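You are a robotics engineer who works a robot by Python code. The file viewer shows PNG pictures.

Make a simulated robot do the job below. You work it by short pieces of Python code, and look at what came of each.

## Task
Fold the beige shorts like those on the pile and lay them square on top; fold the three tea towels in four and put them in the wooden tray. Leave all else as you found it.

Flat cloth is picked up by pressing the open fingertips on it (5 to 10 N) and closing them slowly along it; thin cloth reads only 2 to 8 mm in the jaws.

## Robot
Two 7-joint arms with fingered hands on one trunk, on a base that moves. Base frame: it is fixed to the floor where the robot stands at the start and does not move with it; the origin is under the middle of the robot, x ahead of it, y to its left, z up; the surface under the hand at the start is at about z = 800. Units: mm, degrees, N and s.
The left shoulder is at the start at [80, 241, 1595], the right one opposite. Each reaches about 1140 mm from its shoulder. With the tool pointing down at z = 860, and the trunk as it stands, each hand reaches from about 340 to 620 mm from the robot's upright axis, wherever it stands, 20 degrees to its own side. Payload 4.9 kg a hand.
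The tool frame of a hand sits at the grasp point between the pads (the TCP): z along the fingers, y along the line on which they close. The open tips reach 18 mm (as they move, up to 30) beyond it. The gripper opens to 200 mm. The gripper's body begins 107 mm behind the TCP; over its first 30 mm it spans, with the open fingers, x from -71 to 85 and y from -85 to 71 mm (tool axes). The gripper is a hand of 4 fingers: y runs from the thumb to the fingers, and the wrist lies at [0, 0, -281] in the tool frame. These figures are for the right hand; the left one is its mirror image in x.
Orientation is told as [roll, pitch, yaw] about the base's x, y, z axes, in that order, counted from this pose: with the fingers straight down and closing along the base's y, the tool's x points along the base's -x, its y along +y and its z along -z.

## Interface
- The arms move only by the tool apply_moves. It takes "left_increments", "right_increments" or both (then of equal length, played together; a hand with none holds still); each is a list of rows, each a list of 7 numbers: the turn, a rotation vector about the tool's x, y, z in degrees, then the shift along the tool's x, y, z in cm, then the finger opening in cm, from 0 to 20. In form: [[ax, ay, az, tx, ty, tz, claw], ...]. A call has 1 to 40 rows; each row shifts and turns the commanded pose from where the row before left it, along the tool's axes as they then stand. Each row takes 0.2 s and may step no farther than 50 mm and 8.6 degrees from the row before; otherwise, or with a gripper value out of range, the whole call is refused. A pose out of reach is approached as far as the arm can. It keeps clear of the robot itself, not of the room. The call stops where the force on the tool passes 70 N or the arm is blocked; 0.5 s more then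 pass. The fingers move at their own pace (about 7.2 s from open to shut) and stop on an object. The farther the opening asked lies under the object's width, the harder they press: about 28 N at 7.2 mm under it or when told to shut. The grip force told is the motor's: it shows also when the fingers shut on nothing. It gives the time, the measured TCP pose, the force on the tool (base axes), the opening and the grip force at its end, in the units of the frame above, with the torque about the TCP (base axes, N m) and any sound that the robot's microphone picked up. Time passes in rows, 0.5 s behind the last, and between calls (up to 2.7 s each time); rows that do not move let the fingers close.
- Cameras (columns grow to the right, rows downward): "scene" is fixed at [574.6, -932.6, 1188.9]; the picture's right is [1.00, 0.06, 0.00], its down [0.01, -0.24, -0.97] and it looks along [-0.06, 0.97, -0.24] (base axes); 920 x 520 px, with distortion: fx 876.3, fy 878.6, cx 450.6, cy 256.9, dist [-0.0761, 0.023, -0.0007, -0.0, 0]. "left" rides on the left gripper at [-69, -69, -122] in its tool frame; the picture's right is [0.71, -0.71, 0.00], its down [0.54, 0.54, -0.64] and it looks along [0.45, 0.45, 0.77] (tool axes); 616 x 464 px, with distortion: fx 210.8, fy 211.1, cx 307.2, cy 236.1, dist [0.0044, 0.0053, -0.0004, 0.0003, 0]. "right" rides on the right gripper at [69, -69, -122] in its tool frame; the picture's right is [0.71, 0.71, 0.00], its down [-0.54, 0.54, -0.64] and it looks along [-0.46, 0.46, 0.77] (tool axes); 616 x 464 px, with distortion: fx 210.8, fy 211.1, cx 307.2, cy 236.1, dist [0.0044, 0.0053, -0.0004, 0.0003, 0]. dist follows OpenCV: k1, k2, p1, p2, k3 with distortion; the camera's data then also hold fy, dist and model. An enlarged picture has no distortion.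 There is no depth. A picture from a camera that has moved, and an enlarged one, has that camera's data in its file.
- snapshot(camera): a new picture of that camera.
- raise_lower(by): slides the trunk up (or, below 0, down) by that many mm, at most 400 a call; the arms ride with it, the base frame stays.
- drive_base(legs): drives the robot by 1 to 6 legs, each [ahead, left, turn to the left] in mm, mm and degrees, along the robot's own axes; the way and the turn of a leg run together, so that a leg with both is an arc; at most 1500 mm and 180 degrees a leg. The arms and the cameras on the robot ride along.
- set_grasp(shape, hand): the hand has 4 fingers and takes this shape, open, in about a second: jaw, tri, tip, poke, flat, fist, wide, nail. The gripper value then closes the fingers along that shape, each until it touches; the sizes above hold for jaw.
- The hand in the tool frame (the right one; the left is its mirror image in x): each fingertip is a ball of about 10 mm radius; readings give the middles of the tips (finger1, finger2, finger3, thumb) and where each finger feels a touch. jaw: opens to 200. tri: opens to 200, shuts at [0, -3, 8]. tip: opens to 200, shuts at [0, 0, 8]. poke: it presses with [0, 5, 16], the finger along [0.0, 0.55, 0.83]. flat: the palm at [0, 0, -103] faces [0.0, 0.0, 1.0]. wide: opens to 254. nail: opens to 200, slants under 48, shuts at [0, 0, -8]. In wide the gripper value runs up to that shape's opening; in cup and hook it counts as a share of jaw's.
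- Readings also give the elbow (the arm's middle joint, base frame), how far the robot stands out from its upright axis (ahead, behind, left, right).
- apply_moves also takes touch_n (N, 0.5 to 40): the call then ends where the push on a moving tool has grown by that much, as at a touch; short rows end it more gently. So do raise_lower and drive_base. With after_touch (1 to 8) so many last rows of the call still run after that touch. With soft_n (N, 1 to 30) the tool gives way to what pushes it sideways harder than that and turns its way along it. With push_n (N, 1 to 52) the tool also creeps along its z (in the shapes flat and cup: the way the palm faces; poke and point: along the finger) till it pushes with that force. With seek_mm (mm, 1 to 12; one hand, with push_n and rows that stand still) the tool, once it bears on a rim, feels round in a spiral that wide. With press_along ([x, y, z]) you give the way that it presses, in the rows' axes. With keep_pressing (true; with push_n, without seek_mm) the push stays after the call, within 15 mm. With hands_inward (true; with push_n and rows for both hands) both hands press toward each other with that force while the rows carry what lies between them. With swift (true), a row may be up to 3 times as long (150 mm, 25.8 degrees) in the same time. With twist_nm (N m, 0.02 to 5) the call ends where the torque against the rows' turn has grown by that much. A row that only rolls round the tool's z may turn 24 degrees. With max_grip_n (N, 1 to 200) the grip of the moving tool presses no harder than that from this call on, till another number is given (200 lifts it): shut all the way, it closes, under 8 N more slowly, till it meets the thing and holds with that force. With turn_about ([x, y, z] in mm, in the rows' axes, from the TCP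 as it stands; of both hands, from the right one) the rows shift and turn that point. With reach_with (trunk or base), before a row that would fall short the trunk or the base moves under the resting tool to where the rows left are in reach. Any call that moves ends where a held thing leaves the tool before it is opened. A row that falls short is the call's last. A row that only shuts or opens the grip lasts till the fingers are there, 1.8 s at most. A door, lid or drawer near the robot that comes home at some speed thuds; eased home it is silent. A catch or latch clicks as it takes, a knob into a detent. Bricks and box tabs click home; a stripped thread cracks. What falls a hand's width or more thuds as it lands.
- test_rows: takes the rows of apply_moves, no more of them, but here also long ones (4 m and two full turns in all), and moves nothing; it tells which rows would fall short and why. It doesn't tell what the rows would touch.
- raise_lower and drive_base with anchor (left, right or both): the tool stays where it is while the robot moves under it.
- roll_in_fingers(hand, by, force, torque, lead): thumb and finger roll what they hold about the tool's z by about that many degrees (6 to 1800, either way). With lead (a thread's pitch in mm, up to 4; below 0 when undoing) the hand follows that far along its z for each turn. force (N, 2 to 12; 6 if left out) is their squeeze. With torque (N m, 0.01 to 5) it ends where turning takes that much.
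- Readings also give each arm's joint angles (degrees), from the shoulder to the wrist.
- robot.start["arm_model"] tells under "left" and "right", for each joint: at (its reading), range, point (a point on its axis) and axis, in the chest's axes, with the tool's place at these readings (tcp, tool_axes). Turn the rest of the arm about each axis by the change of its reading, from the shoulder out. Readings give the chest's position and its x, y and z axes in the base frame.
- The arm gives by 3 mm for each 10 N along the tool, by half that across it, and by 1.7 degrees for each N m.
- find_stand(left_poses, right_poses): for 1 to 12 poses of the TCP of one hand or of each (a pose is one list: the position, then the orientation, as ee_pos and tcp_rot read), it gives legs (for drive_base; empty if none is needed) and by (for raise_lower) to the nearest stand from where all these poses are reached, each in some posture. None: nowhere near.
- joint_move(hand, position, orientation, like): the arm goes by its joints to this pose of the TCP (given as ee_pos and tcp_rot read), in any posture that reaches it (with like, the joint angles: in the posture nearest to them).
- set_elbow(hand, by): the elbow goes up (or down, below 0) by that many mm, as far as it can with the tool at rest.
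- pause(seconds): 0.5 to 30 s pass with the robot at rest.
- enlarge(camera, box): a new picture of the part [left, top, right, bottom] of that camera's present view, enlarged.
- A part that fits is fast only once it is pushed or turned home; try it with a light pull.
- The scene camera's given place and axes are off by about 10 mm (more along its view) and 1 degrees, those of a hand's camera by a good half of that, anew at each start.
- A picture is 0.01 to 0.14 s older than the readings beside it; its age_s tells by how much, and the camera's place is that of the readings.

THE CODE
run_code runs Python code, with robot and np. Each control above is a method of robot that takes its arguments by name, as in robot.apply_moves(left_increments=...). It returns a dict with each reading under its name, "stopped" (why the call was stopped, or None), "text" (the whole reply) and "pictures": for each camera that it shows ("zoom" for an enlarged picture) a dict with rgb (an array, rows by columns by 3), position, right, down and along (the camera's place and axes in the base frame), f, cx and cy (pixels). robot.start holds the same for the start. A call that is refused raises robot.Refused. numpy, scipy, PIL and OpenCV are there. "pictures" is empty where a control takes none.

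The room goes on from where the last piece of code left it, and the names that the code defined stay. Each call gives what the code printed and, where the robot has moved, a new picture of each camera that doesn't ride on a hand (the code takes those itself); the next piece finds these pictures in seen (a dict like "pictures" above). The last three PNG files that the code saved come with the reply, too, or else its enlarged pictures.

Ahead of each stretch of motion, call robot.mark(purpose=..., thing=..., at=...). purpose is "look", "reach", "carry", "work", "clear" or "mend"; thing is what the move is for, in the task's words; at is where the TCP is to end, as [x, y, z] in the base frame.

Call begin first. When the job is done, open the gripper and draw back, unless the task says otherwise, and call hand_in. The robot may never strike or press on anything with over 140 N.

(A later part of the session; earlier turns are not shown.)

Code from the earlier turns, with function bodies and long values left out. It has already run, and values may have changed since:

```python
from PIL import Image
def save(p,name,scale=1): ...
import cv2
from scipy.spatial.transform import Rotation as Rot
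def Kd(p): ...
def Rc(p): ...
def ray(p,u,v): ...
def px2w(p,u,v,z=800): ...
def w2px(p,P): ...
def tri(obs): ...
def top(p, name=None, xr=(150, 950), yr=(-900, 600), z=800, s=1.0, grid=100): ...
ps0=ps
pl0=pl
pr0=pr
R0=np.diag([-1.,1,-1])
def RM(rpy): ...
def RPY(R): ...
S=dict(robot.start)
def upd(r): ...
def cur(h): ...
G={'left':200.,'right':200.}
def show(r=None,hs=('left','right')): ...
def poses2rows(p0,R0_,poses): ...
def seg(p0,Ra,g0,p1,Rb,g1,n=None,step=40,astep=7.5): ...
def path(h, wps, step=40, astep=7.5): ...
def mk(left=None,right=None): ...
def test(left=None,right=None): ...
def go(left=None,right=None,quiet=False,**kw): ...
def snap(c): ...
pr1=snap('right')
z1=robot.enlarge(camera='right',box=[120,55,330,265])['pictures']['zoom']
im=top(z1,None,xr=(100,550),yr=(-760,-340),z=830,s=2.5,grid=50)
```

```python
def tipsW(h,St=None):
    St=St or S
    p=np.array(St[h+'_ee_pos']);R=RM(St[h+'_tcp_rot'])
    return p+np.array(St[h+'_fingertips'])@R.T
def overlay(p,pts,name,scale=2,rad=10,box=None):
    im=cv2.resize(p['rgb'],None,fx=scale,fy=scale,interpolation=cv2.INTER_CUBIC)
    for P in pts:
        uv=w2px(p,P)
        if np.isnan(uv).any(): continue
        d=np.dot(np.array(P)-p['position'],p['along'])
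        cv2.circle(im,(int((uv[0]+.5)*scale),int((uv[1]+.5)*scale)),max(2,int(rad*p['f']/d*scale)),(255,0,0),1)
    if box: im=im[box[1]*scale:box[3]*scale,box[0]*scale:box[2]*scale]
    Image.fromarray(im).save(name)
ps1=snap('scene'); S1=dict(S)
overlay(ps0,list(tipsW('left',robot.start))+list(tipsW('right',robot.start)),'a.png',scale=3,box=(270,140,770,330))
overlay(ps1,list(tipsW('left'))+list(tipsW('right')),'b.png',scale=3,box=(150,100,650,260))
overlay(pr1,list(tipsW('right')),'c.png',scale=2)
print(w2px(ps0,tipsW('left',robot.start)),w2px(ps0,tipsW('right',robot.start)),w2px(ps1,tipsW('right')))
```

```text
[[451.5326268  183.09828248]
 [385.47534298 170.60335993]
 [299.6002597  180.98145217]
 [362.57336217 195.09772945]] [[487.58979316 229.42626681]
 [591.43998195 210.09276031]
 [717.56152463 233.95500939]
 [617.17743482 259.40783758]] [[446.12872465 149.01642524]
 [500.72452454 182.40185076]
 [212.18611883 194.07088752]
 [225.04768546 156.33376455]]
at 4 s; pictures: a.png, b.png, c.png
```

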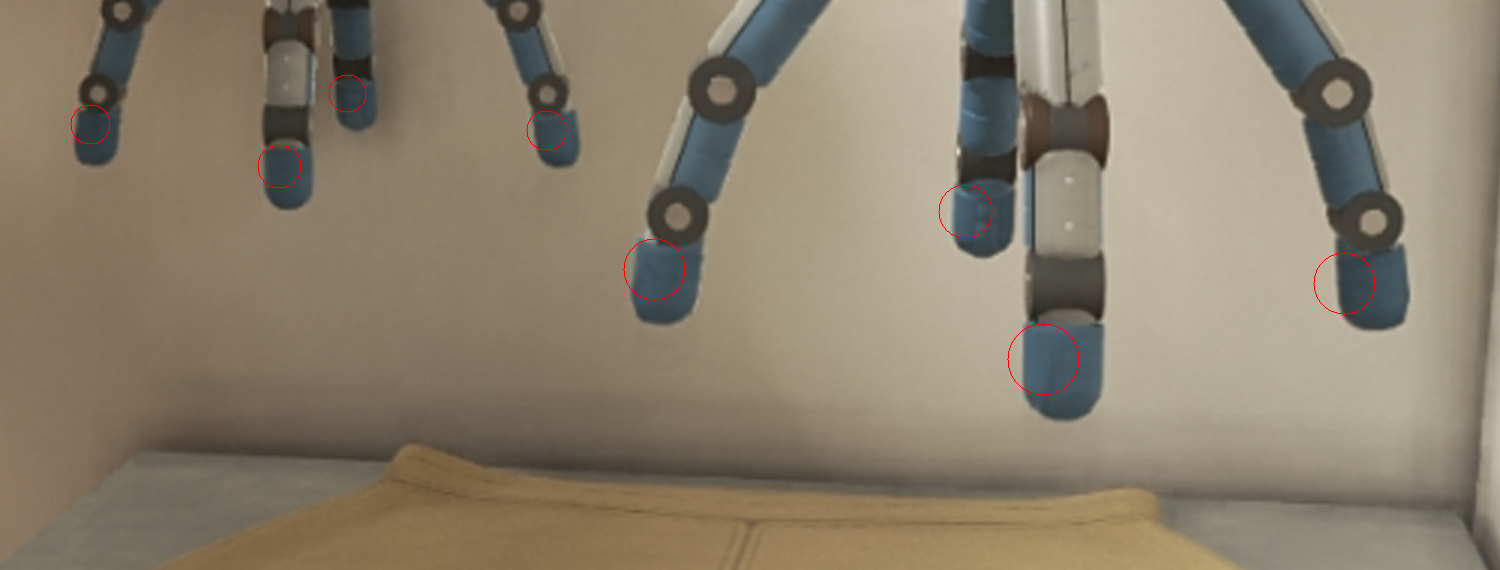

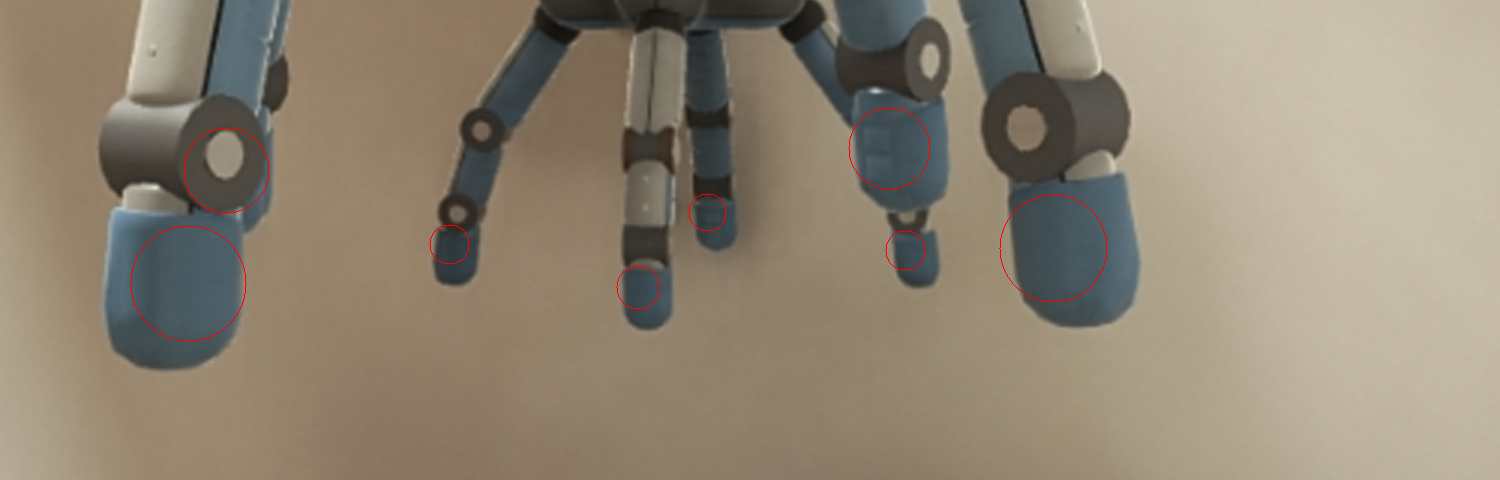

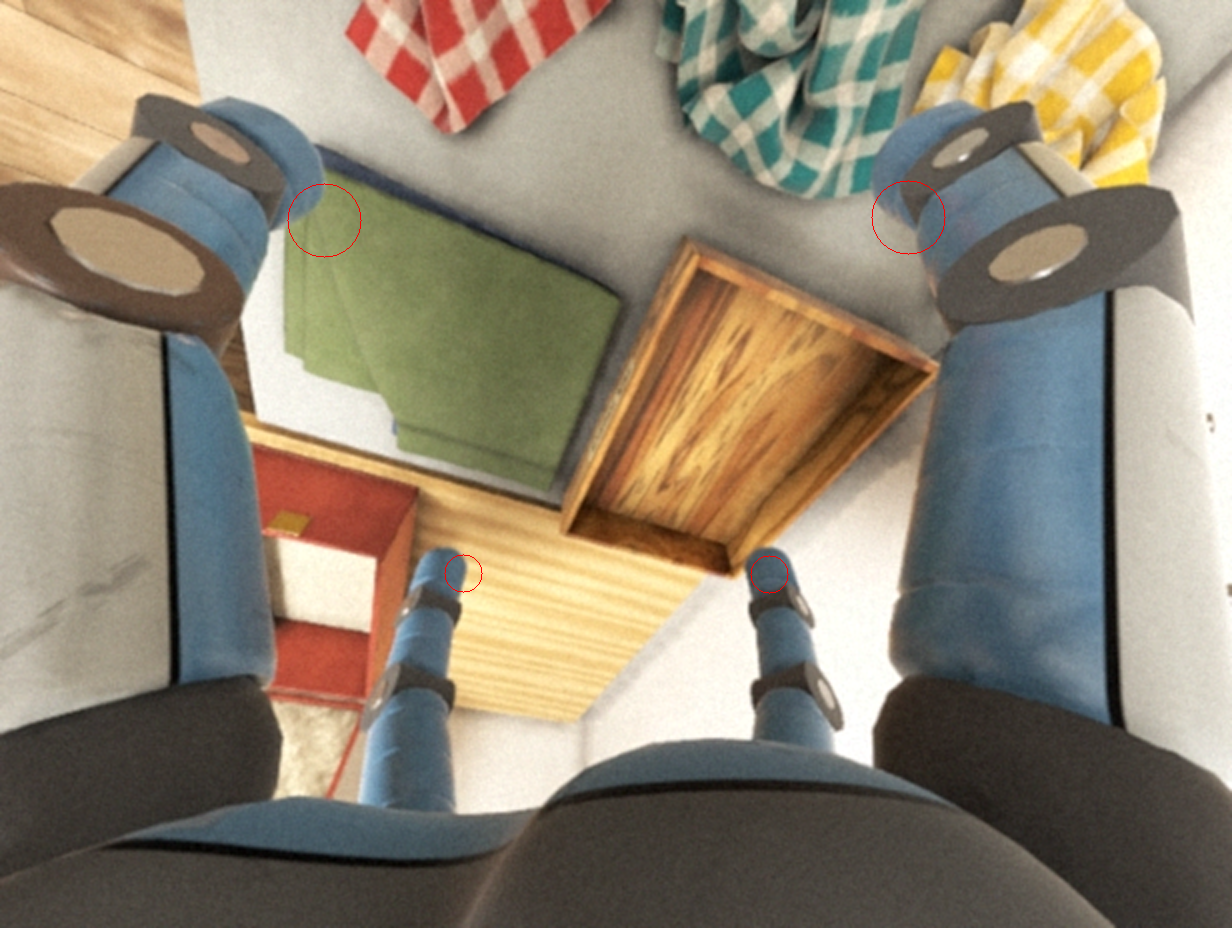

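```python
from scipy.optimize import least_squares
def tag(p,c,St):
    p['cam']=c
    if c!='scene': p['Rt']=RM(St[c+'_tcp_rot']); p['pt']=np.array(St[c+'_ee_pos'],float)
    return p
tag(ps0,'scene',None);tag(ps1,'scene',None);tag(pl0,'left',robot.start);tag(pr0,'right',robot.start);tag(pr1,'right',S1)
CAL={'scene':np.zeros(6),'left':np.zeros(6),'right':np.zeros(6)}
def fix(p,cal=None):
    c=(cal or CAL)[p['cam']]
    raw=p.get('raw',p)
    R=Rc(raw); q=dict(raw); q['raw']=raw
    q['position']=np.array(raw['position'])+R.T@c[:3]
    R2=Rot.from_rotvec(np.radians(c[3:])).as_matrix()@R
    q['right'],q['down'],q['along']=R2
    return q
known=[]
def c3(u,v,o): return ((u/3+o[0]-.5),(v/3+o[1]-.5))
for P,uv in zip(list(tipsW('left',robot.start))+list(tipsW('right',robot.start)),[(556,146),(356,111),(95,146),(288,188),(664,293),(984,230),(1375,299),(1064,383)]):
    known.append((ps0,P,c3(*uv,(270,140)),1.0))
for P,uv in zip(tipsW('right',S1),[(902,170),(1076,274),(170,313)]): known.append((ps1,P,c3(*uv,(150,100)),1.5))
h2=lambda u,v:(u/2-.5,v/2-.5)
T=tipsW('right',robot.start)
for P,uv,s in zip(T,[(915,160),(767,567),(444,567),(280,160)],[6,1.5,1.5,6]): known.append((pr0,P,h2(*uv),s))
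T=tipsW('left',robot.start); print(w2px(pl0,T)*2)
for P,uv,s in zip(T,[(290,195),(448,573),(763,573),(905,198)],[6,1.5,1.5,6]): known.append((pl0,P,h2(*uv),s))
feats={'A':([(ps0,797,450),(pr0,*h2(454,412))],4,4),'B':([(ps0,511,433),(pr0,*h2(723,184))],4,4),'C':([(ps0,443,430),(pr0,*h2(828,92))],4,4),
'D':([(ps0,499,371),(pr0,*h2(858,364))],4,4),'E':([(ps0,316,291),(pl0,*h2(594,484))],0,1),'F':([(ps0,406,289),(pl0,*h2(500,364))],12,15),
'G':([(ps0,757,310),(pr0,*h2(703,640))],0,1),'H':([(ps0,400,298),(pl0,*h2(541,336))],8,10)}
def BA(zprior=(800,10)):
    names=list(feats)
    x0=np.concatenate([np.zeros(18),[800]]+[px2w(feats[n][0][-1][0],*feats[n][0][-1][1:],800+feats[n][1]) for n in names])
    def res(x):
        cal={'scene':x[:6],'left':x[6:12],'right':x[12:18]};r=[]
        r+=list(x[:3]/[10,10,20])+list(x[3:6]/1)+list(x[6:9]/6)+list(x[9:12]/.7)+list(x[12:15]/6)+list(x[15:18]/.7)+[(x[18]-zprior[0])/zprior[1]]
        for p,P,uv,s in known: r+=list((w2px(fix(p,cal),P)-uv)/s)
        for i,n in enumerate(names):
            X=x[19+3*i:22+3*i];obs,dz,sz=feats[n]
            r.append((X[2]-x[18]-dz)/sz)
            for p,u,v in obs: r+=list((w2px(fix(p,cal),X)-(u,v))/1.2)
        return np.array(r)
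    o=least_squares(res,x0,loss='soft_l1');x=o.x
    CAL.update({'scene':x[:6],'left':x[6:12],'right':x[12:18]})
    print({k:v.round(2) for k,v in CAL.items()},'z',x[18],'rms',np.sqrt(np.mean(o.fun**2)),'max',np.abs(o.fun).max())
    return {n:x[19+3*i:22+3*i].round(0) for i,n in enumerate(names)}
np.set_printoptions(suppress=True,precision=1,linewidth=160)
print(BA())
top(fix(ps1),'a.png',yr=(-400,500),xr=(150,1000),z=803); top(fix(pr0),'b.png',yr=(-400,500),xr=(150,1000),z=803); top(fix(pl0),'c.png',yr=(-400,500),xr=(150,1000),z=803)
```

```text
[[318.55967201 210.64715956]
 [458.99649405 572.83226565]
 [769.79631914 572.511417  ]
 [910.30825577 211.21761212]]
{'scene': array([-0. , -3.3, 17.2, -0.3,  0.3, -0.4]), 'left': array([ 3.9,  1.5,  2.6, -0.1, -0.1,  0.2]), 'right': array([ 3.2,  5.2,  9.8,  0.1, -0.2,  0.1])} z 798.9133522233433 rms 0.6578127120788566 max 2.3434464995383073
{'A': array([ 855., -126.,  807.]), 'B': array([578., -95., 807.]), 'C': array([509., -88., 806.]), 'D': array([567.,  93., 802.]), 'E': array([261., 454., 799.]), 'F': array([413., 405., 817.]), 'G': array([951., 372., 799.]), 'H': array([405., 367., 813.])}
at 4 s; pictures: a.png, b.png, c.png
```

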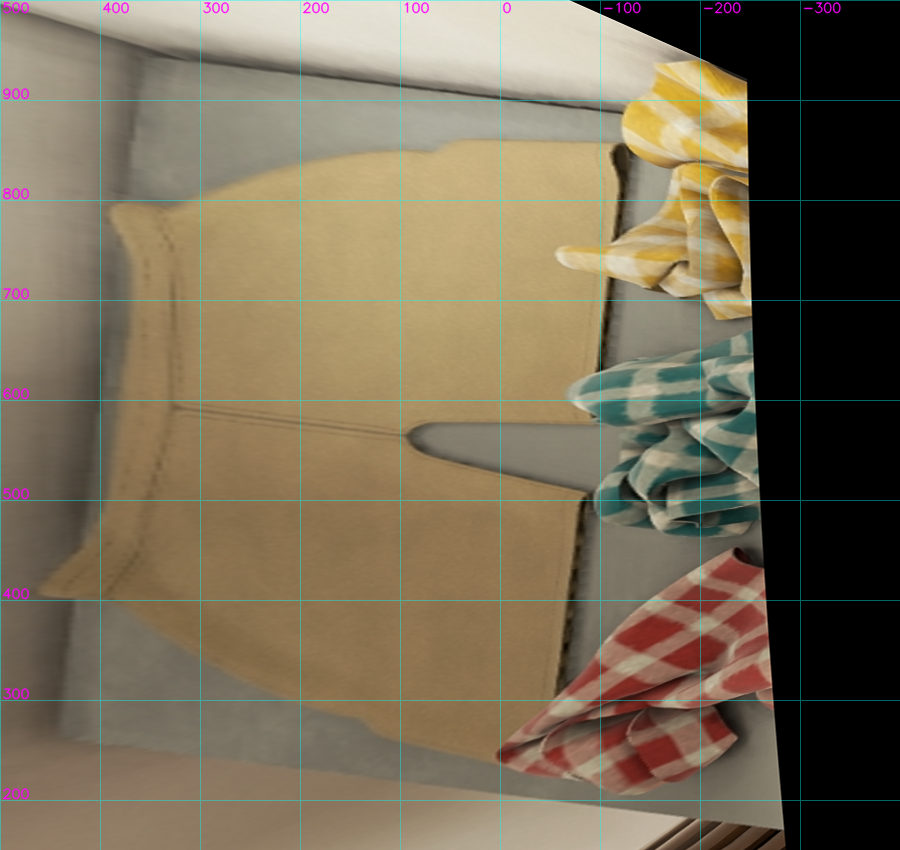

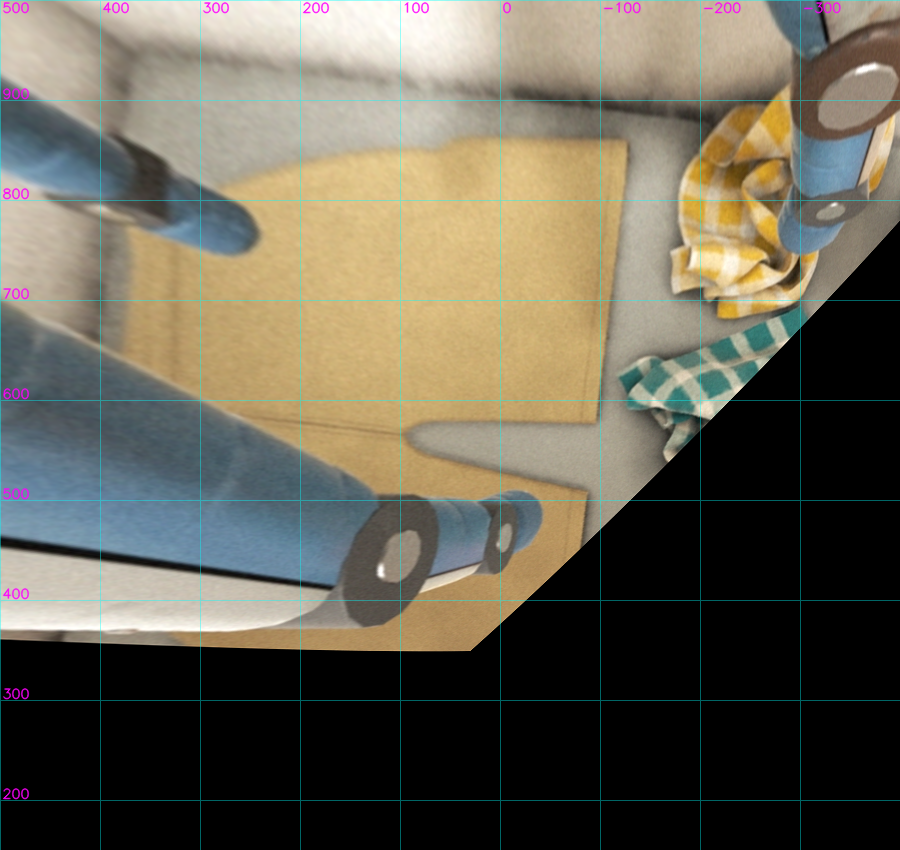

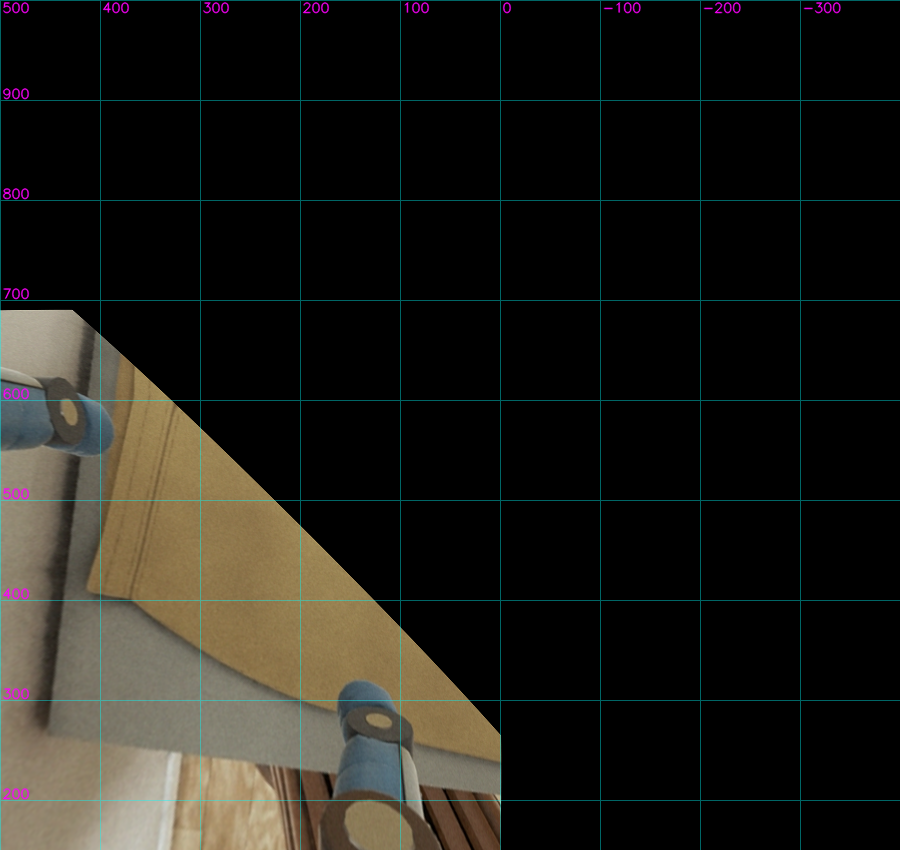

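```python
TH=-7.0
RT=Rot.from_euler('z',TH,degrees=True).as_matrix()
def B(X,Y=None,Z=None):
    v=np.array(X,float) if Y is None else np.array([X,Y,Z],float)
    return v@RT.T
def Tt(p): return np.array(p,float)@RT
def RB(yaw=0,tx=0,ty=0):
    # table-frame yaw; tx: fingers lean toward +X by tx deg; ty: toward +Y
    return RT@Rot.from_rotvec(np.radians([ty,-tx,0])).as_matrix()@Rot.from_euler('z',yaw,degrees=True).as_matrix()@R0
def topT(p,name=None,xr=(150,950),yr=(-700,550),z=802,s=1.0,grid=50):
    p=fix(p) if 'cam' in p else p
    q=dict(p); 
    for k in('position','right','down','along'): q[k]=Tt(p[k])
    return top(q,name,xr,yr,z,s,grid)
def snap(c):
    p=robot.snapshot(camera=c)['pictures'][c]; return tag(p,c,S)
def zoom(c,box):
    p=robot.enlarge(camera=c,box=box)['pictures']['zoom']; return tag(p,c,S)
def pT(p,u,v,z=802): return Tt(px2w(fix(p),u,v,z))
AM=robot.start['arm_model']
def FK(h,q,chest=None):
    m=AM[h];R=np.eye(3);t=np.zeros(3);pts=[];axs=[]
    for i in range(7):
        a=np.array(m['axis'][i]);a=a/np.linalg.norm(a);c=np.array(m['point'][i])
        pts.append(R@c+t);axs.append(R@a)
        Ri=Rot.from_rotvec(a*np.radians(q[i]-m['at'][i])).as_matrix()
        t=R@(c-Ri@c)+t;R=R@Ri
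    p=R@np.array(m['tcp'])+t;Q=R@np.array(m['tool_axes']).T
    cp,cR=chest or (np.array(S['chest position']),np.array(S['chest axes']).T)
    return cR@p+cp,cR@Q,np.array(pts)@cR.T+cp,np.array(axs)@cR.T
p,Q,pts,_=FK('right',S['right_joint angles']);print(p,RPY(Q),pts[3],S['right_elbow'])
def pose6(P,R): return [float(x) for x in list(P)+list(RPY(R))]
Lp=[pose6(B(722,420,818),RB(0)),pose6(B(551,420,980),RB(0)),pose6(B(380,420,830),RB(0))]
Rp=[pose6(B(838,5,818),RB(0)),pose6(B(551,5,1080),RB(0)),pose6(B(264,5,830),RB(0))]
print(robot.find_stand(left_poses=Lp,right_poses=Rp)['text'])
print(robot.find_stand(left_poses=Lp[:2],right_poses=Rp[:2])['text'])
topT(pr1,'b.png',xr=(150,950),yr=(-800,-50),z=802,s=1.3)
z=zoom('scene',[620,330,920,520]);save(z,'z.png')
z=zoom('scene',[120,330,420,520]);save(z,'z2.png')
```

```text
[ 473.9 -399.4 1123. ] [   0.4    0.  -119.9] [ 126.  -623.4 1360.4] [128.0, -621.0, 1361.0]
legs: [[150.0, 150.0, 0.0]]
by: -100.0
legs: [[150.0, 0.0, 0.0]]
by: -200.0
at 4 s; pictures: scene, b.png, z.png, z2.png
```

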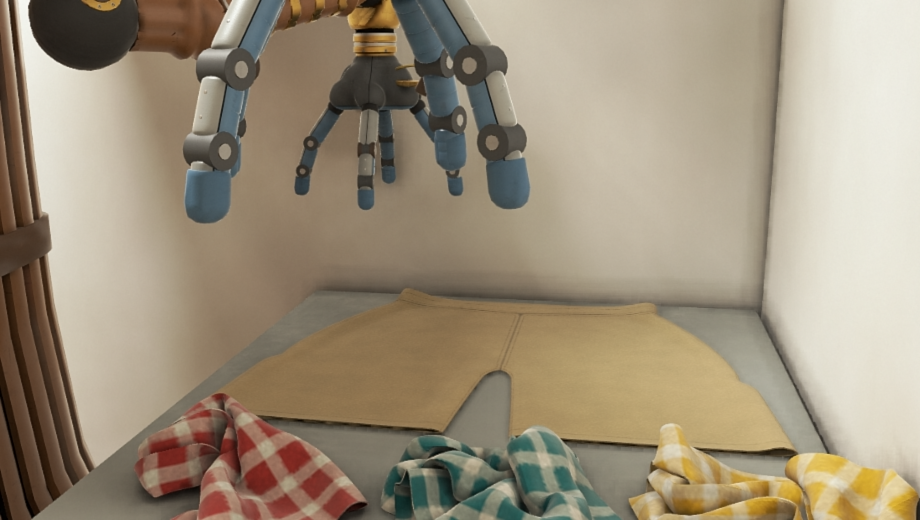

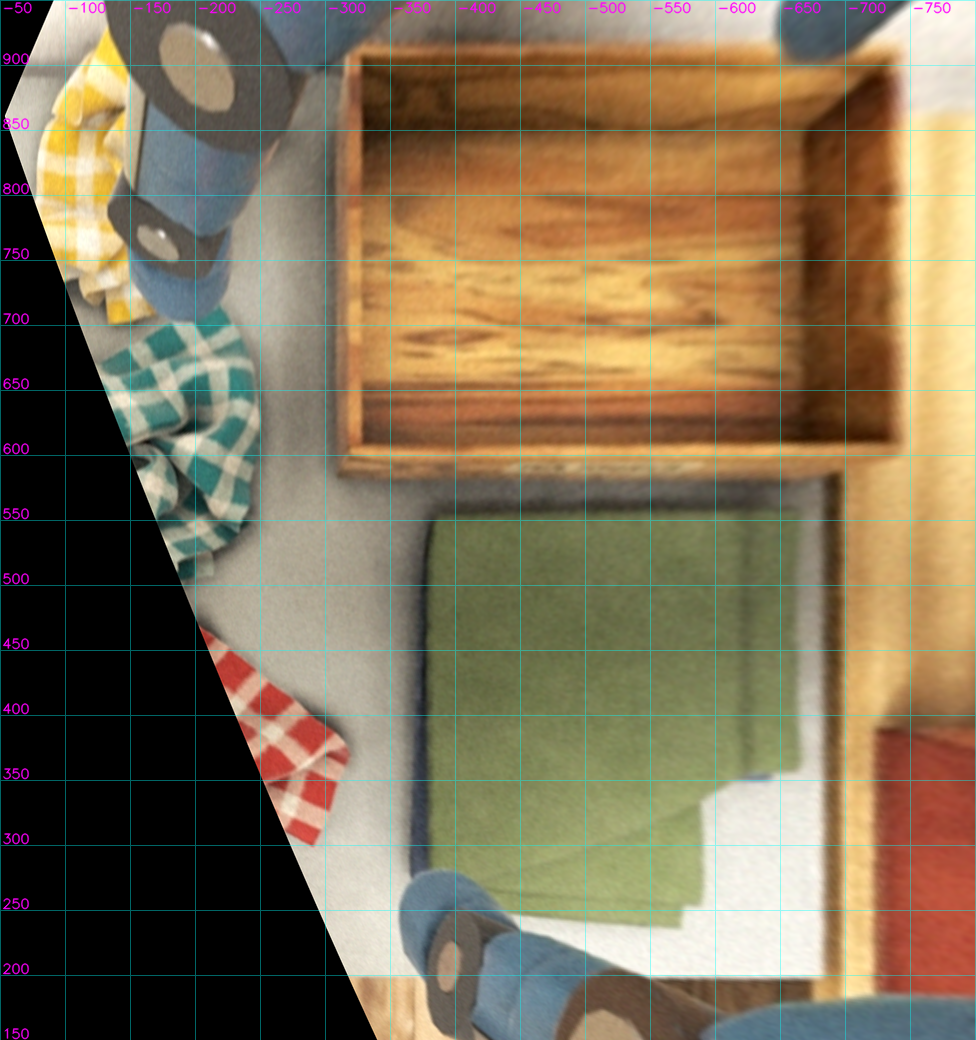

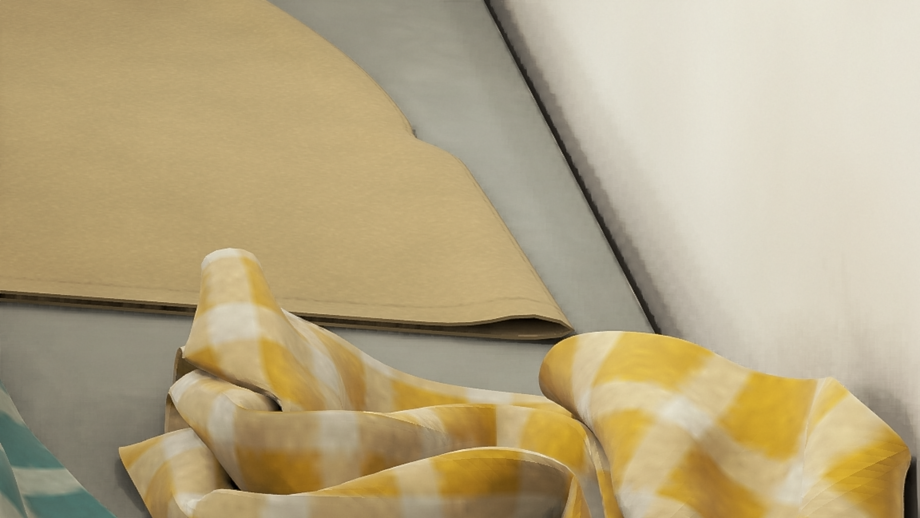

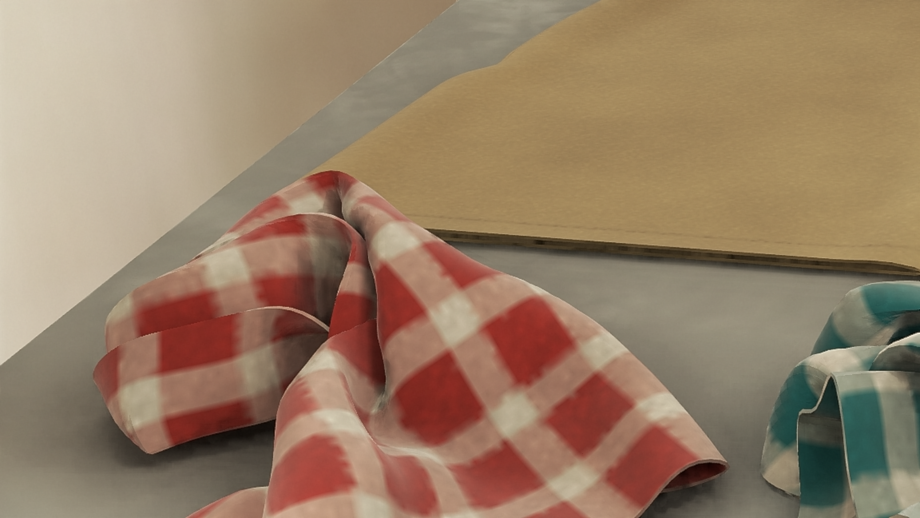

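```python
def chestAt(x=5,y=0,z=1595,hd=0): return (np.array([x,y,z],float),Rot.from_euler('z',hd,degrees=True).as_matrix())
def IK(h,P,R,q0,chest=None,iters=60,center=0.0):
    q=np.array(q0,float);rg=np.array(AM[h]['range'])
    for it in range(iters):
        p,Q,pts,ax=FK(h,q,chest)
        e=np.concatenate([(P-p)/300,Rot.from_matrix(R@Q.T).as_rotvec()])
        if np.linalg.norm(e)<5e-4: break
        J=np.concatenate([np.cross(ax,p-pts).T/300,ax.T])
        w=np.ones(7)
        for k in range(3):
            Jw=J*w; dq=w*(Jw.T@np.linalg.solve(Jw@Jw.T+1e-3*np.eye(6),e))
            dq=np.degrees(dq); m=np.abs(dq).max()
            if m>8: dq*=8/m
            bad=((q+dq<rg[:,0]+2)|(q+dq>rg[:,1]-2))&(w>0)
            if not bad.any(): break
            w[bad]=0
        q=np.clip(q+dq,rg[:,0]+2,rg[:,1]-2)
    p,Q,pts,ax=FK(h,q,chest)
    return q,np.linalg.norm(P-p),np.degrees(np.linalg.norm(Rot.from_matrix(R@Q.T).as_rotvec())),pts
def sim(h,poses,chest=None,q0=None,every=1):
    q=q0 if q0 is not None else S[h+'_joint angles']
    for i,(P,R,*_) in enumerate(poses):
        q,e,ea,pts=IK(h,np.array(P),R,q,chest)
        if i%every==0 or i==len(poses)-1: print(h,Tt(P).round(),'err',round(e),round(ea),'q',q.round(),'elbT',Tt(pts[3]).round())
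    return q
for z in(1395,1295,1245):
    print(z);ch=chestAt(z=z)
    sim('left',[(B(500,350,900),RB(0)),(B(722,420,818),RB(0)),(B(551,420,980),RB(0)),(B(380,420,830),RB(0))],ch)
    sim('right',[(B(600,-100,900),RB(0)),(B(838,5,818),RB(0)),(B(700,5,1000),RB(0)),(B(551,5,1080),RB(0)),(B(400,5,1000),RB(0)),(B(264,5,830),RB(0))],ch,q0=robot.start['right_joint angles'])
# trunk outline in the scene picture
for uv in[(50,220),(75,400),(93,470),(25,20)]:
    p=fix(ps1);r=ray(p,*uv);o=p['position'];t=-(o[:2]-[5,0])@r[:2]/(r[:2]@r[:2]);X=o+t*r;print(uv,X,np.linalg.norm(X[:2]-[5,0]))
```

```text
1395
left [500. 350. 900.] err 36 8 q [ 100.  -27.  -82.  126.  -31. -110.   49.] elbT [148.  72. 995.]
left [722. 420. 818.] err 268 4 q [ 100.   -1.  -95.  104.   -2. -107.   75.] elbT [ 94. 250. 948.]
left [551. 420. 980.] err 98 15 q [ 104.  -21.  -87.  132.  -25. -113.   49.] elbT [147. 116. 978.]
left [380. 420. 830.] err 0 0 q [ 105.  -26.  -67.  126.  -26. -113.   32.] elbT [153.  96. 986.]
right [ 600. -100.  900.] err 0 0 q [  52.   41.  -83.  112.   44. -111.  -35.] elbT [ 349. -409. 1063.]
right [838.   5. 818.] err 0 0 q [ 12.  58. -67.  47.  52. -83. -52.] elbT [ 498. -221. 1173.]
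right [ 700.    5. 1000.] err 0 0 q [  27.   55.  -67.   94.   54. -111.  -30.] elbT [ 475. -320. 1154.]
right [ 551.    5. 1080.] err 0 0 q [  34.   65.  -78.  120.   73. -112.   -3.] elbT [ 491. -379. 1216.]
right [ 400.    5. 1000.] err 0 0 q [  38.   55.  -94.  137.   63. -113.   12.] elbT [ 443. -383. 1139.]
right [264.   5. 830.] err 0 0 q [  45.   47. -129.  136.   36. -100.   19.] elbT [ 373. -393. 1073.]
1295
left [500. 350. 900.] err 59 11 q [ 104.  -43.  -88.  134.  -51. -108.   35.] elbT [198. -21. 970.]
left [722. 420. 818.] err 270 18 q [ 104.  -28.  -91.  112.  -42. -109.   42.] elbT [163.  71. 899.]
left [551. 420. 980.] err 129 21 q [ 104.  -29.  -96.  138.  -44. -112.   45.] elbT [169.  55. 909.]
left [380. 420. 830.] err 29 7 q [ 104.  -34.  -70.  138.  -37. -112.   25.] elbT [172.  41. 917.]
right [ 600. -100.  900.] err 0 0 q [  49.   58.  -83.  117.   63. -109.  -22.] elbT [ 419. -454. 1063.]
right [838.   5. 818.] err 0 0 q [ 17.  66. -76.  58.  62. -89. -45.] elbT [ 522. -263. 1125.]
right [ 700.    5. 1000.] err 0 0 q [  28.   69.  -71.   96.   70. -110.  -22.] elbT [ 517. -344. 1151.]
right [ 551.    5. 1080.] err 0 0 q [  32.   76.  -71.  120.   87. -113.    2.] elbT [ 521. -378. 1203.]
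right [ 400.    5. 1000.] err 0 0 q [  32.   68.  -82.  140.   81. -111.   21.] elbT [ 503. -370. 1135.]
right [264.   5. 830.] err 5 1 q [  35.   53. -115.  144.   50. -108.   28.] elbT [ 431. -358. 1011.]
1245
left [500. 350. 900.] err 75 12 q [ 104.  -47.  -92.  138.  -58. -110.   32.] elbT [205. -40. 939.]
left [722. 420. 818.] err 224 19 q [104. -39. -90. 118. -51. -97.  39.] elbT [190.   1. 899.]
left [551. 420. 980.] err 151 22 q [ 104.  -36. -101.  140.  -54. -111.   40.] elbT [185.  11. 890.]
left [380. 420. 830.] err 45 10 q [ 104.  -38.  -74.  143.  -44. -111.   22.] elbT [183.  14. 887.]
right [ 600. -100.  900.] err 0 0 q [  48.   64.  -81.  118.   70. -110.  -18.] elbT [ 441. -461. 1054.]
right [838.   5. 818.] err 0 0 q [ 19.  70. -77.  62.  66. -92. -42.] elbT [ 531. -274. 1102.]
right [ 700.    5. 1000.] err 0 0 q [  28.   75.  -70.   96.   76. -111.  -20.] elbT [ 529. -347. 1142.]
right [ 551.    5. 1080.] err 0 0 q [  31.   82.  -69.  118.   93. -113.    3.] elbT [ 529. -377. 1199.]
right [ 400.    5. 1000.] err 0 0 q [  31.   75.  -77.  140.   90. -110.   24.] elbT [ 523. -366. 1142.]
right [264.   5. 830.] err 36 6 q [  26.   54. -102.  140.   63. -113.   31.] elbT [ 457. -307.  974.]
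(50, 220) [  50.1   25.1 1000.5] 51.62072960413299
(75, 400) [ 53.6  26.8 779.1] 55.482882678538196
(93, 470) [ 63.   31.3 684.3] 65.9271558416114
(25, 20) [  46.7   23.4 1222.9] 47.83578527192552
at 4 s; pictures: none, as the robot has not moved
```

```python
def tst(h,wps):
    p,R=cur(h);poses=[]
    for P,Q in wps: poses.append((np.array(P,float),Q,G[h]))
    r=robot.test_rows(**{h+'_increments':poses2rows(p,R,poses)})
    print(h,[Tt(w[0]).round() for w in wps],'->',r['text'].split('\n'+h+' fingertips')[0]); return r
for X in(700,740,780,838):
    tst('right',[(B(600,-100,1000),RB(0)),(B(X,5,818),RB(0))])
for X in(264,220,190):
    tst('right',[(B(500,-100,1000),RB(0)),(B(X,5,830),RB(0))])
tst('right',[(B(500,-100,1000),RB(0)),(B(264,5,830),RB(0,30))])
tst('left',[(B(500,300,950),RB(0)),(B(650,420,818),RB(0))])
tst('left',[(B(500,100,950),RB(0)),(B(600,200,900),RB(0)),(B(650,420,818),RB(0))])
print('minnorm replay')
sim('right',seg(robot.start['right_ee_pos'],RM([0,0,0]),0,[480,-400,1120],RM([0,0,-120]),0),q0=robot.start['right_joint angles'],every=4)
print(Tt(S['right_elbow']),S['stands out'])
```

```text
right [array([ 600., -100., 1000.]), array([700.,   5., 818.])] -> every row is in reach
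right [array([ 600., -100., 1000.]), array([740.,   5., 818.])] -> every row is in reach
right [array([ 600., -100., 1000.]), array([780.,   5., 818.])] -> every row is in reach
right [array([ 600., -100., 1000.]), array([838.,   5., 818.])] -> right hand would fall short: row 2 (row 2: the arm is stretched; short by 48.0 mm and 0.0 degrees; the last pose is in reach with the trunk moved by -100.0 mm; with reach_with the robot looks for a place from which the rows are in reach)
right [array([ 500., -100., 1000.]), array([264.,   5., 830.])] -> every row is in reach
right [array([ 500., -100., 1000.]), array([220.,   5., 830.])] -> every row is in reach
right [array([ 500., -100., 1000.]), array([190.,   5., 830.])] -> every row is in reach
right [array([ 500., -100., 1000.]), array([264.,   5., 830.])] -> right hand would fall short: row 2 (row 2: joint 3 at its end (1 is at the shoulder); short by 73.0 mm and 7.0 degrees; the last pose is in reach with the trunk moved by 200.0 mm; with reach_with the robot looks for a place from which the rows are in reach)
left [array([500., 300., 950.]), array([650., 420., 818.])] -> every row is in reach
left [array([500., 100., 950.]), array([600., 200., 900.]), array([650., 420., 818.])] -> every row is in reach
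minnorm replay
right [ 667.  -47. 1027.] err 0 0 q [ 38.  43. -79.  92.  43. -99. -37.] elbT [ 394. -358. 1273.]
right [ 629. -125. 1052.] err 0 0 q [  52.   35.  -78.  104.   36. -108.  -15.] elbT [ 324. -388. 1234.]
right [ 591. -203. 1076.] err 0 0 q [  67.   34.  -84.  114.   38. -113.   10.] elbT [ 271. -433. 1228.]
right [ 554. -280. 1101.] err 0 0 q [  81.   40.  -91.  121.   44. -113.   38.] elbT [ 224. -497. 1251.]
right [ 525. -339. 1120.] err 0 0 q [  91.   44.  -93.  125.   48. -112.   57.] elbT [ 182. -532. 1269.]
[ 202.7 -600.8 1361. ] [590.0, 300.0, 430.0, 720.0]
at 4 s; pictures: scene
```

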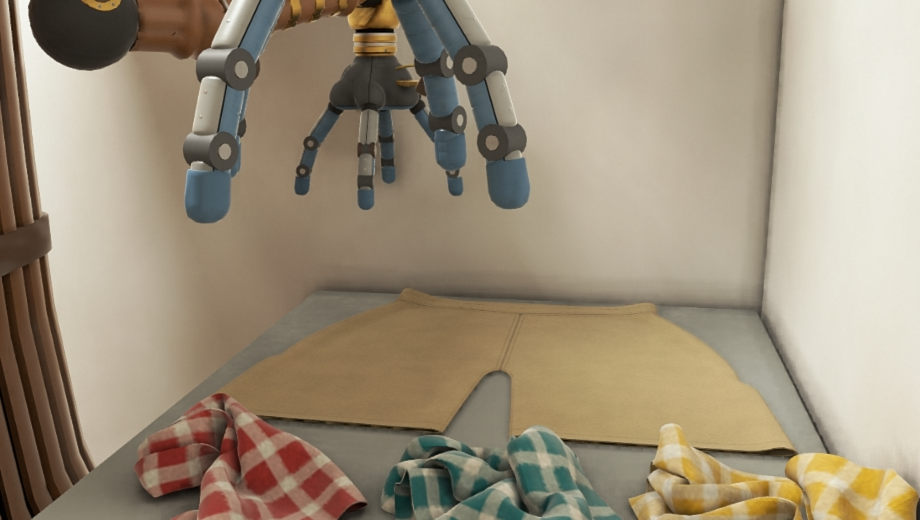

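```python
def swivel(h,pts):
    Sh,E,W=pts[1],pts[3],pts[5];n=(W-Sh)/np.linalg.norm(W-Sh)
    d=np.array([0,0,-1.]);d-=n*(d@n);d/=np.linalg.norm(d);o=np.cross(n,d)
    if h=='right': o=-o
    e=E-Sh;return np.degrees(np.arctan2(e@o,e@d))
print(swivel('right',FK('right',robot.start['right_joint angles'])[2]),swivel('right',FK('right',S['right_joint angles'])[2]),swivel('left',FK('left',S['left_joint angles'])[2]))
def IKs(h,P,R,sw,chest=None,q0=(20,45,-40,90,20,-90,0)):
    rg=np.array(AM[h]['range'])
    def f(q):
        p,Q,pts,_=FK(h,q,chest)
        return np.concatenate([(P-p),Rot.from_matrix(R@Q.T).as_rotvec()*300,[(swivel(h,pts)-sw)*.3]])
    o=least_squares(f,np.clip(q0,rg[:,0]+1,rg[:,1]-1),bounds=(rg[:,0],rg[:,1]))
    pts=FK(h,o.x,chest)[2]
    return o.x,np.linalg.norm(o.fun[:6]),pts,swivel(h,pts)
c=B(90,-120,0);print(c)
for z in (1595,1500):
  ch=chestAt(c[0],c[1],z,0);print('z',z)
  for sw in(15,35,55):
    for P in[(640,300,1000),(722,420,818),(551,420,960),(380,420,830)]:
        q,e,pts,s_=IKs('left',B(P),RB(0),sw,ch);print(sw,P,round(e),q.round(),Tt(pts[3]).round(),round(s_))
ch=chestAt(c[0],c[1],1500,0)
for P in[(838,5,818),(700,5,1000),(551,5,1070),(400,5,1000),(264,5,830)]:
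    q,e,pts,s_=IKs('right',B(P),RB(0),60,ch);print('R',P,round(e),q.round(),Tt(pts[3]).round(),round(s_))
```

```text
50.187799203781935 67.70409790855655 -43.47709770706275
[  74.7 -130.1    0. ]
z 1595
15 (640, 300, 1000) 0 [  53.   17.  -50.   99.   14. -110.   84.] [ 242.  248. 1176.] 15
15 (722, 420, 818) 0 [ 30.  31. -23.  47.  12. -77.  70.] [ 357.  278. 1234.] 15
15 (551, 420, 960) 0 [  81.   14.  -62.   99.   13. -106.   67.] [ 178.  255. 1166.] 15
15 (380, 420, 830) 0 [-10. -14.  42. 100.   9. -90.  52.] [  59.  161. 1154.] 15
35 (640, 300, 1000) 0 [  69.   30.  -78.   99.   31. -104.   99.] [ 233.  345. 1214.] 35
35 (722, 420, 818) 0 [ 41.  36. -51.  47.  28. -74.  78.] [ 349.  320. 1250.] 35
35 (551, 420, 960) 0 [  92.   28.  -86.   99.   29. -100.   83.] [ 144.  347. 1202.] 35
35 (380, 420, 830) 0 [-39. -25.  56. 100.  21. -86.  67.] [   9.  249. 1181.] 35
55 (640, 300, 1000) 0 [ 70.  45. -93.  99.  45. -95. 112.] [ 245.  427. 1277.] 55
55 (722, 420, 818) 0 [ 47.  43. -74.  47.  44. -69.  85.] [ 352.  358. 1276.] 55
55 (551, 420, 960) 0 [ 91.  43. -99.  99.  42. -91.  95.] [ 137.  432. 1263.] 55
55 (380, 420, 830) 0 [-55. -38.  56. 100.  31. -79.  82.] [ -10.  342. 1227.] 55
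z 1500
15 (640, 300, 1000) 1 [  64.   34.  -71.  107.   35. -115.  103.] [ 256.  362. 1136.] 34
15 (722, 420, 818) 0 [ 36.  29. -27.  65.  13. -92.  72.] [ 331.  284. 1127.] 15
15 (551, 420, 960) 1 [  84.   25.  -70.  108.   26. -115.   79.] [ 171.  328. 1099.] 26
15 (380, 420, 830) 0 [ -13.  -15.   46.  113.   11. -103.   53.] [  54.  169. 1060.] 15
35 (640, 300, 1000) 0 [  64.   34.  -71.  107.   36. -115.  103.] [ 256.  365. 1138.] 35
35 (722, 420, 818) 0 [ 50.  36. -57.  65.  29. -88.  82.] [ 317.  346. 1152.] 35
35 (551, 420, 960) 0 [  88.   31.  -79.  108.   33. -111.   86.] [ 156.  371. 1122.] 35
35 (380, 420, 830) 0 [-40. -28.  60. 113.  24. -97.  70.] [  -4.  263. 1094.] 35
55 (640, 300, 1000) 0 [  69.   49.  -87.  107.   51. -103.  116.] [ 259.  449. 1210.] 55
55 (722, 420, 818) 0 [ 56.  45. -78.  65.  45. -81.  91.] [ 318.  400. 1193.] 55
55 (551, 420, 960) 0 [  89.   47.  -93.  108.   48. -100.   99.] [ 141.  457. 1193.] 55
55 (380, 420, 830) 0 [-55. -42.  59. 113.  35. -89.  85.] [ -29.  361. 1152.] 55
R (838, 5, 818) 0 [ -2.  53. -71.  39.  53. -73. -43.] [ 551. -256. 1245.] 60
R (700, 5, 1000) 0 [ 19.  55. -83.  92.  55. -97. -14.] [ 565. -386. 1251.] 60
R (551, 5, 1070) 0 [  21.   56.  -87.  116.   60. -106.    7.] [ 565. -398. 1254.] 60
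R (400, 5, 1000) 0 [  19.   51. -103.  126.   51. -103.   24.] [ 539. -381. 1216.] 60
R (264, 5, 830) 1 [-107.  -14.   29.  115.    7. -103.   -2.] [ 242. -407. 1058.] 10
at 4 s; pictures: none, as the robot has not moved
```

```python
robot.mark(purpose='reach',thing='beige shorts, far leg',at=list(B(838,5,818)))
r_=path('right',[(B(680,90,1010),RB(45),50)],step=25,astep=6.5)
l_=path('left',[(B(370,335,1010),RB(-20),50,len(r_))])
print(len(r_)); t=test(l_,r_)
if 'every row' in t['text']:
    go(l_,r_); print(S['left_fingertips'],S['right_fingertips'],S['stands out'])
    ps2=snap('scene');pr2=snap('right');pl2=snap('left');S2=dict(S)
    save(pr2,'r.png',2);save(zoom('scene',[250,0,750,300]),'z.png')
```

```text
25
every row is in reach
left fingertips at the last pose, as now bent (base frame): [[505.0, 239.0, 1002.0], [457.0, 387.0, 1002.0], [309.0, 339.0, 1002.0], [357.0, 191.0, 1002.0]]
right fingertips at the last pose, as now bent (base frame): [[601.0, -59.0, 1003.0], [620.0, 94.0, 1004.0], [773.0, 75.0, 1003.0], [755.0, -79.0, 1003.0]]
t 10.7 stopped: None base [5.7, 1.5, 0.2] chest [6.1, -0.4, 1595.1]
  left [407.2, 288.3, 1010.3] [0.0, 0.0, -26.8] F [-1.6, -0.9, 0.0] w 49.9 gf 0.2 elb [95.0, 25.0, 1202.0] q [85.0, -31.6, -54.9, 129.2, -26.6, -107.6, 19.9]
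  right [686.8, 7.5, 1011.6] [0.0, -0.2, 38.0] F [-1.2, -0.1, -0.5] w 49.6 gf 0.1 elb [486.0, -334.0, 1427.0] q [18.5, 69.2, -104.0, 79.1, 71.1, -72.9, -62.0]
[[-34.7, -0.6, 8.1], [-0.4, 35.1, 7.9], [35.2, 0.0, 8.3], [0.4, -35.5, 8.7]] [[34.0, -0.7, 7.6], [-0.2, 34.6, 8.0], [-33.9, 0.0, 8.0], [0.1, -34.7, 7.8]] [760.0, 300.0, 370.0, 420.0]
at 11 s; pictures: scene, r.png, z.png
```

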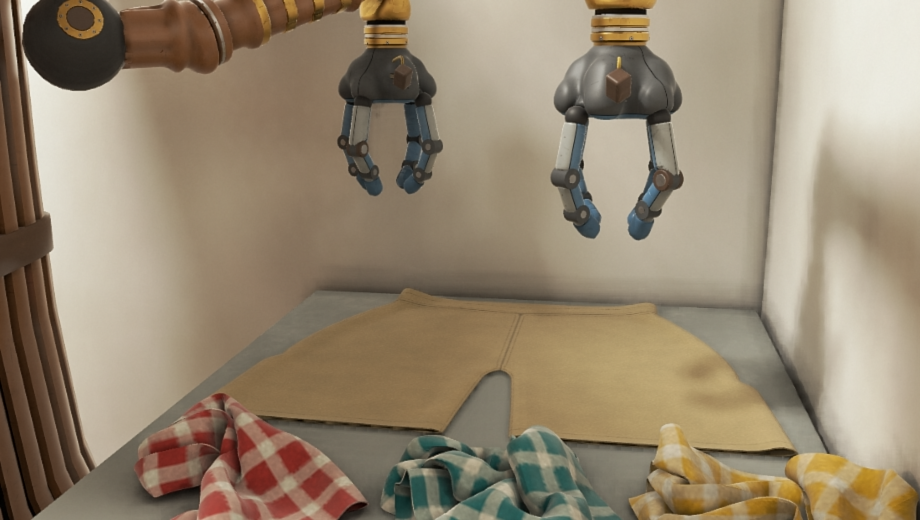

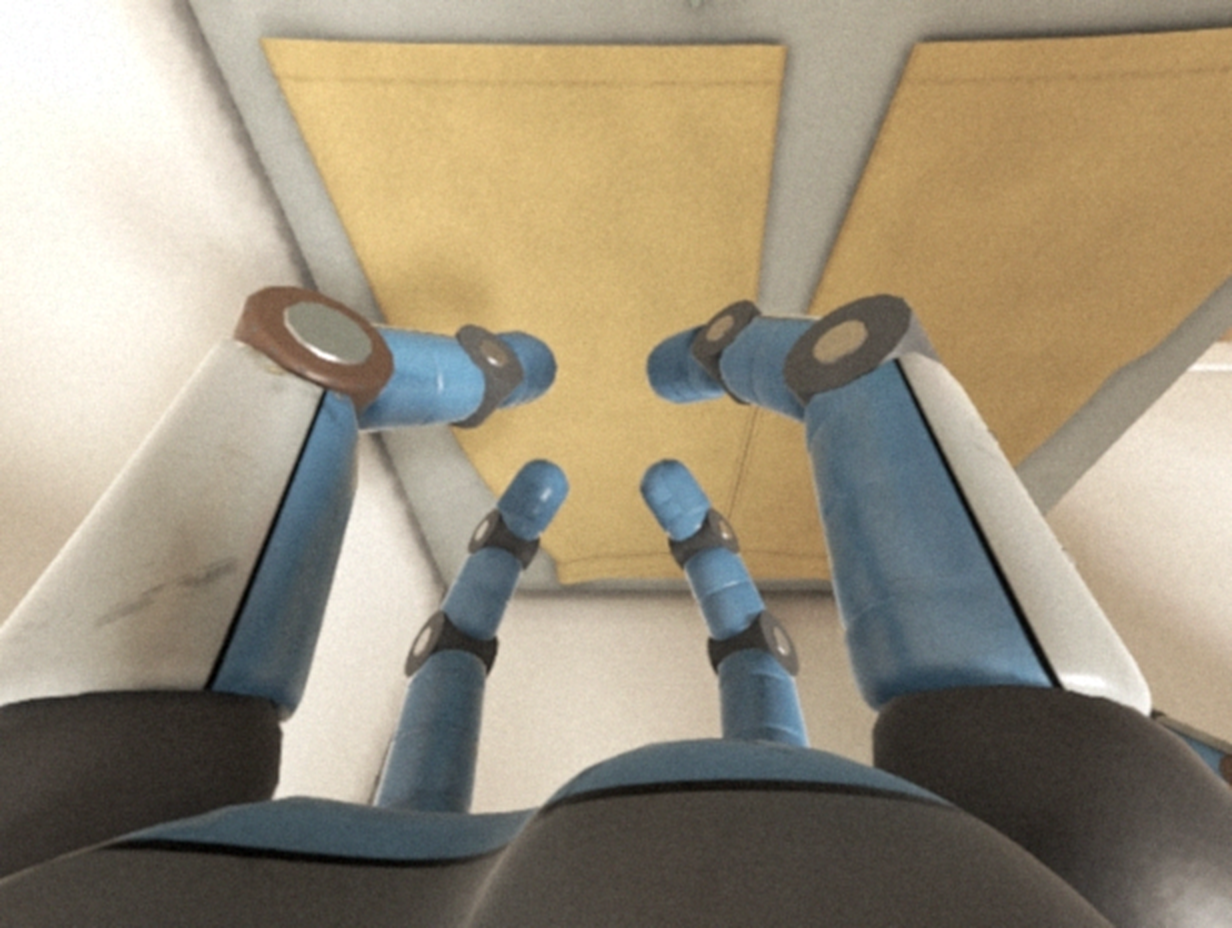

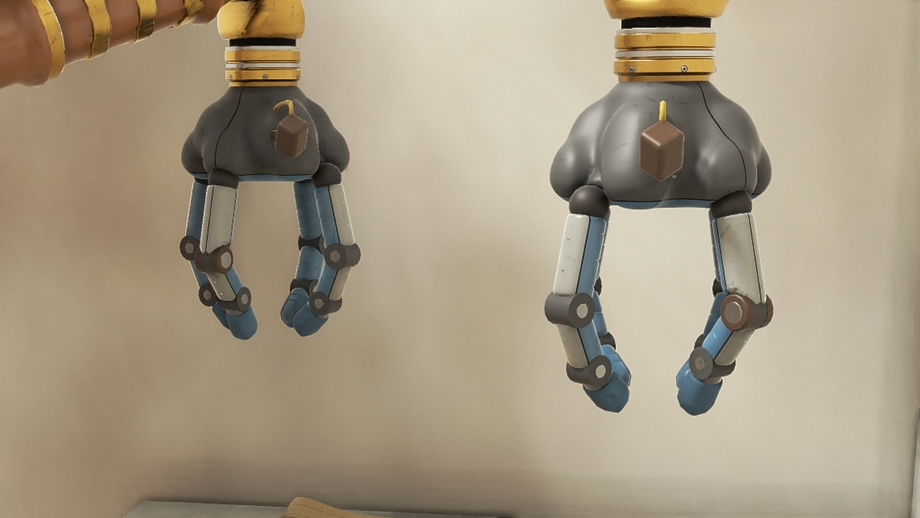

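```python
for h in('left','right'): print(h,swivel(h,FK(h,S[h+'_joint angles'])[2]))
def track(h,poses,q,chest,k,pw=2,sub=2,W=None):
    rg=np.array(AM[h]['range']);mid=rg.mean(1);half=(rg[:,1]-rg[:,0])/2
    q=np.array(q,float);out=[]
    for P,R,*_ in poses:
        for s_ in range(sub):
            p,Q,pts,ax=FK(h,q,chest)
            J=np.concatenate([np.cross(ax,p-pts).T/300,ax.T]);n=np.linalg.svd(J)[2][-1]
            u=(q-mid)/half; g=-np.sign(u)*np.abs(u)**(pw-1)
            q=q+k*n*(n@g)
        q,e,ea,pts=IK(h,np.array(P),R,q,chest);out.append((q.copy(),pts,e))
    return out
ch0=chestAt(5,0,1595,0)
mv=[('right',robot.start,S1,16),('right',S1,S2,25),('left',S1,S2,25)]
for pw,k in[(2,0),(2,2),(2,5),(2,20),(4,3),(4,10),(8,10)]:
    print('pw',pw,'k',k)
    for h,a,b,n in mv:
        ps_=seg(a[h+'_ee_pos'],RM(a[h+'_tcp_rot']),0,b[h+'_ee_pos'],RM(b[h+'_tcp_rot']),0,n)
        o=track(h,ps_,a[h+'_joint angles'],ch0,k,pw)
        print('  ',h,round(swivel(h,o[-1][1])),'true',round(swivel(h,FK(h,b[h+'_joint angles'],ch0)[2])),o[-1][0].round())
topT(pr2,'b.png',xr=(200,950),yr=(-100,550),s=1.4,z=805)
```

```text
left -35.86443754054468
right 87.54797192765322
pw 2 k 0
   right 49 true 68 [  92.   43.  -94.  125.   48. -112.   56.]
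   right 88 true 88 [  18.   69. -104.   78.   72.  -73.  -63.]
   left -36 true -36 [  86.  -32.  -56.  128.  -27. -107.   20.]
pw 2 k 2
   right 48 true 68 [  92.   43.  -94.  125.   47. -113.   56.]
   right 79 true 88 [ 19.  64. -98.  78.  66. -78. -65.]
   left -20 true -36 [  65.  -21.  -45.  128.  -16. -113.   35.]
pw 2 k 5
   right 48 true 68 [  92.   43.  -94.  125.   47. -113.   56.]
   right 70 true 88 [ 20.  58. -90.  78.  59. -83. -68.]
   left -20 true -36 [  65.  -21.  -45.  128.  -16. -113.   35.]
pw 2 k 20
   right 48 true 68 [  92.   43.  -94.  125.   47. -113.   56.]
   right 42 true 88 [ 15.  42. -65.  78.  38. -97. -80.]
   left -20 true -36 [  65.  -21.  -45.  128.  -16. -113.   35.]
pw 4 k 3
   right 50 true 68 [  92.   45.  -95.  125.   49. -111.   57.]
   right 88 true 88 [  18.   69. -104.   78.   72.  -72.  -63.]
   left -22 true -36 [  68.  -22.  -47.  128.  -17. -113.   33.]
pw 4 k 10
   right 67 true 68 [  89.   59. -102.  125.   58.  -99.   67.]
   right 83 true 88 [  19.   66. -101.   78.   68.  -75.  -64.]
   left -20 true -36 [  65.  -21.  -45.  128.  -16. -113.   35.]
pw 8 k 10
   right 63 true 68 [  90.   56. -100.  125.   56. -102.   65.]
   right 90 true 88 [  18.   70. -105.   78.   73.  -71.  -63.]
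   left -35 true -36 [  85.  -31.  -55.  128.  -26. -108.   21.]
at 11 s; pictures: b.png
```

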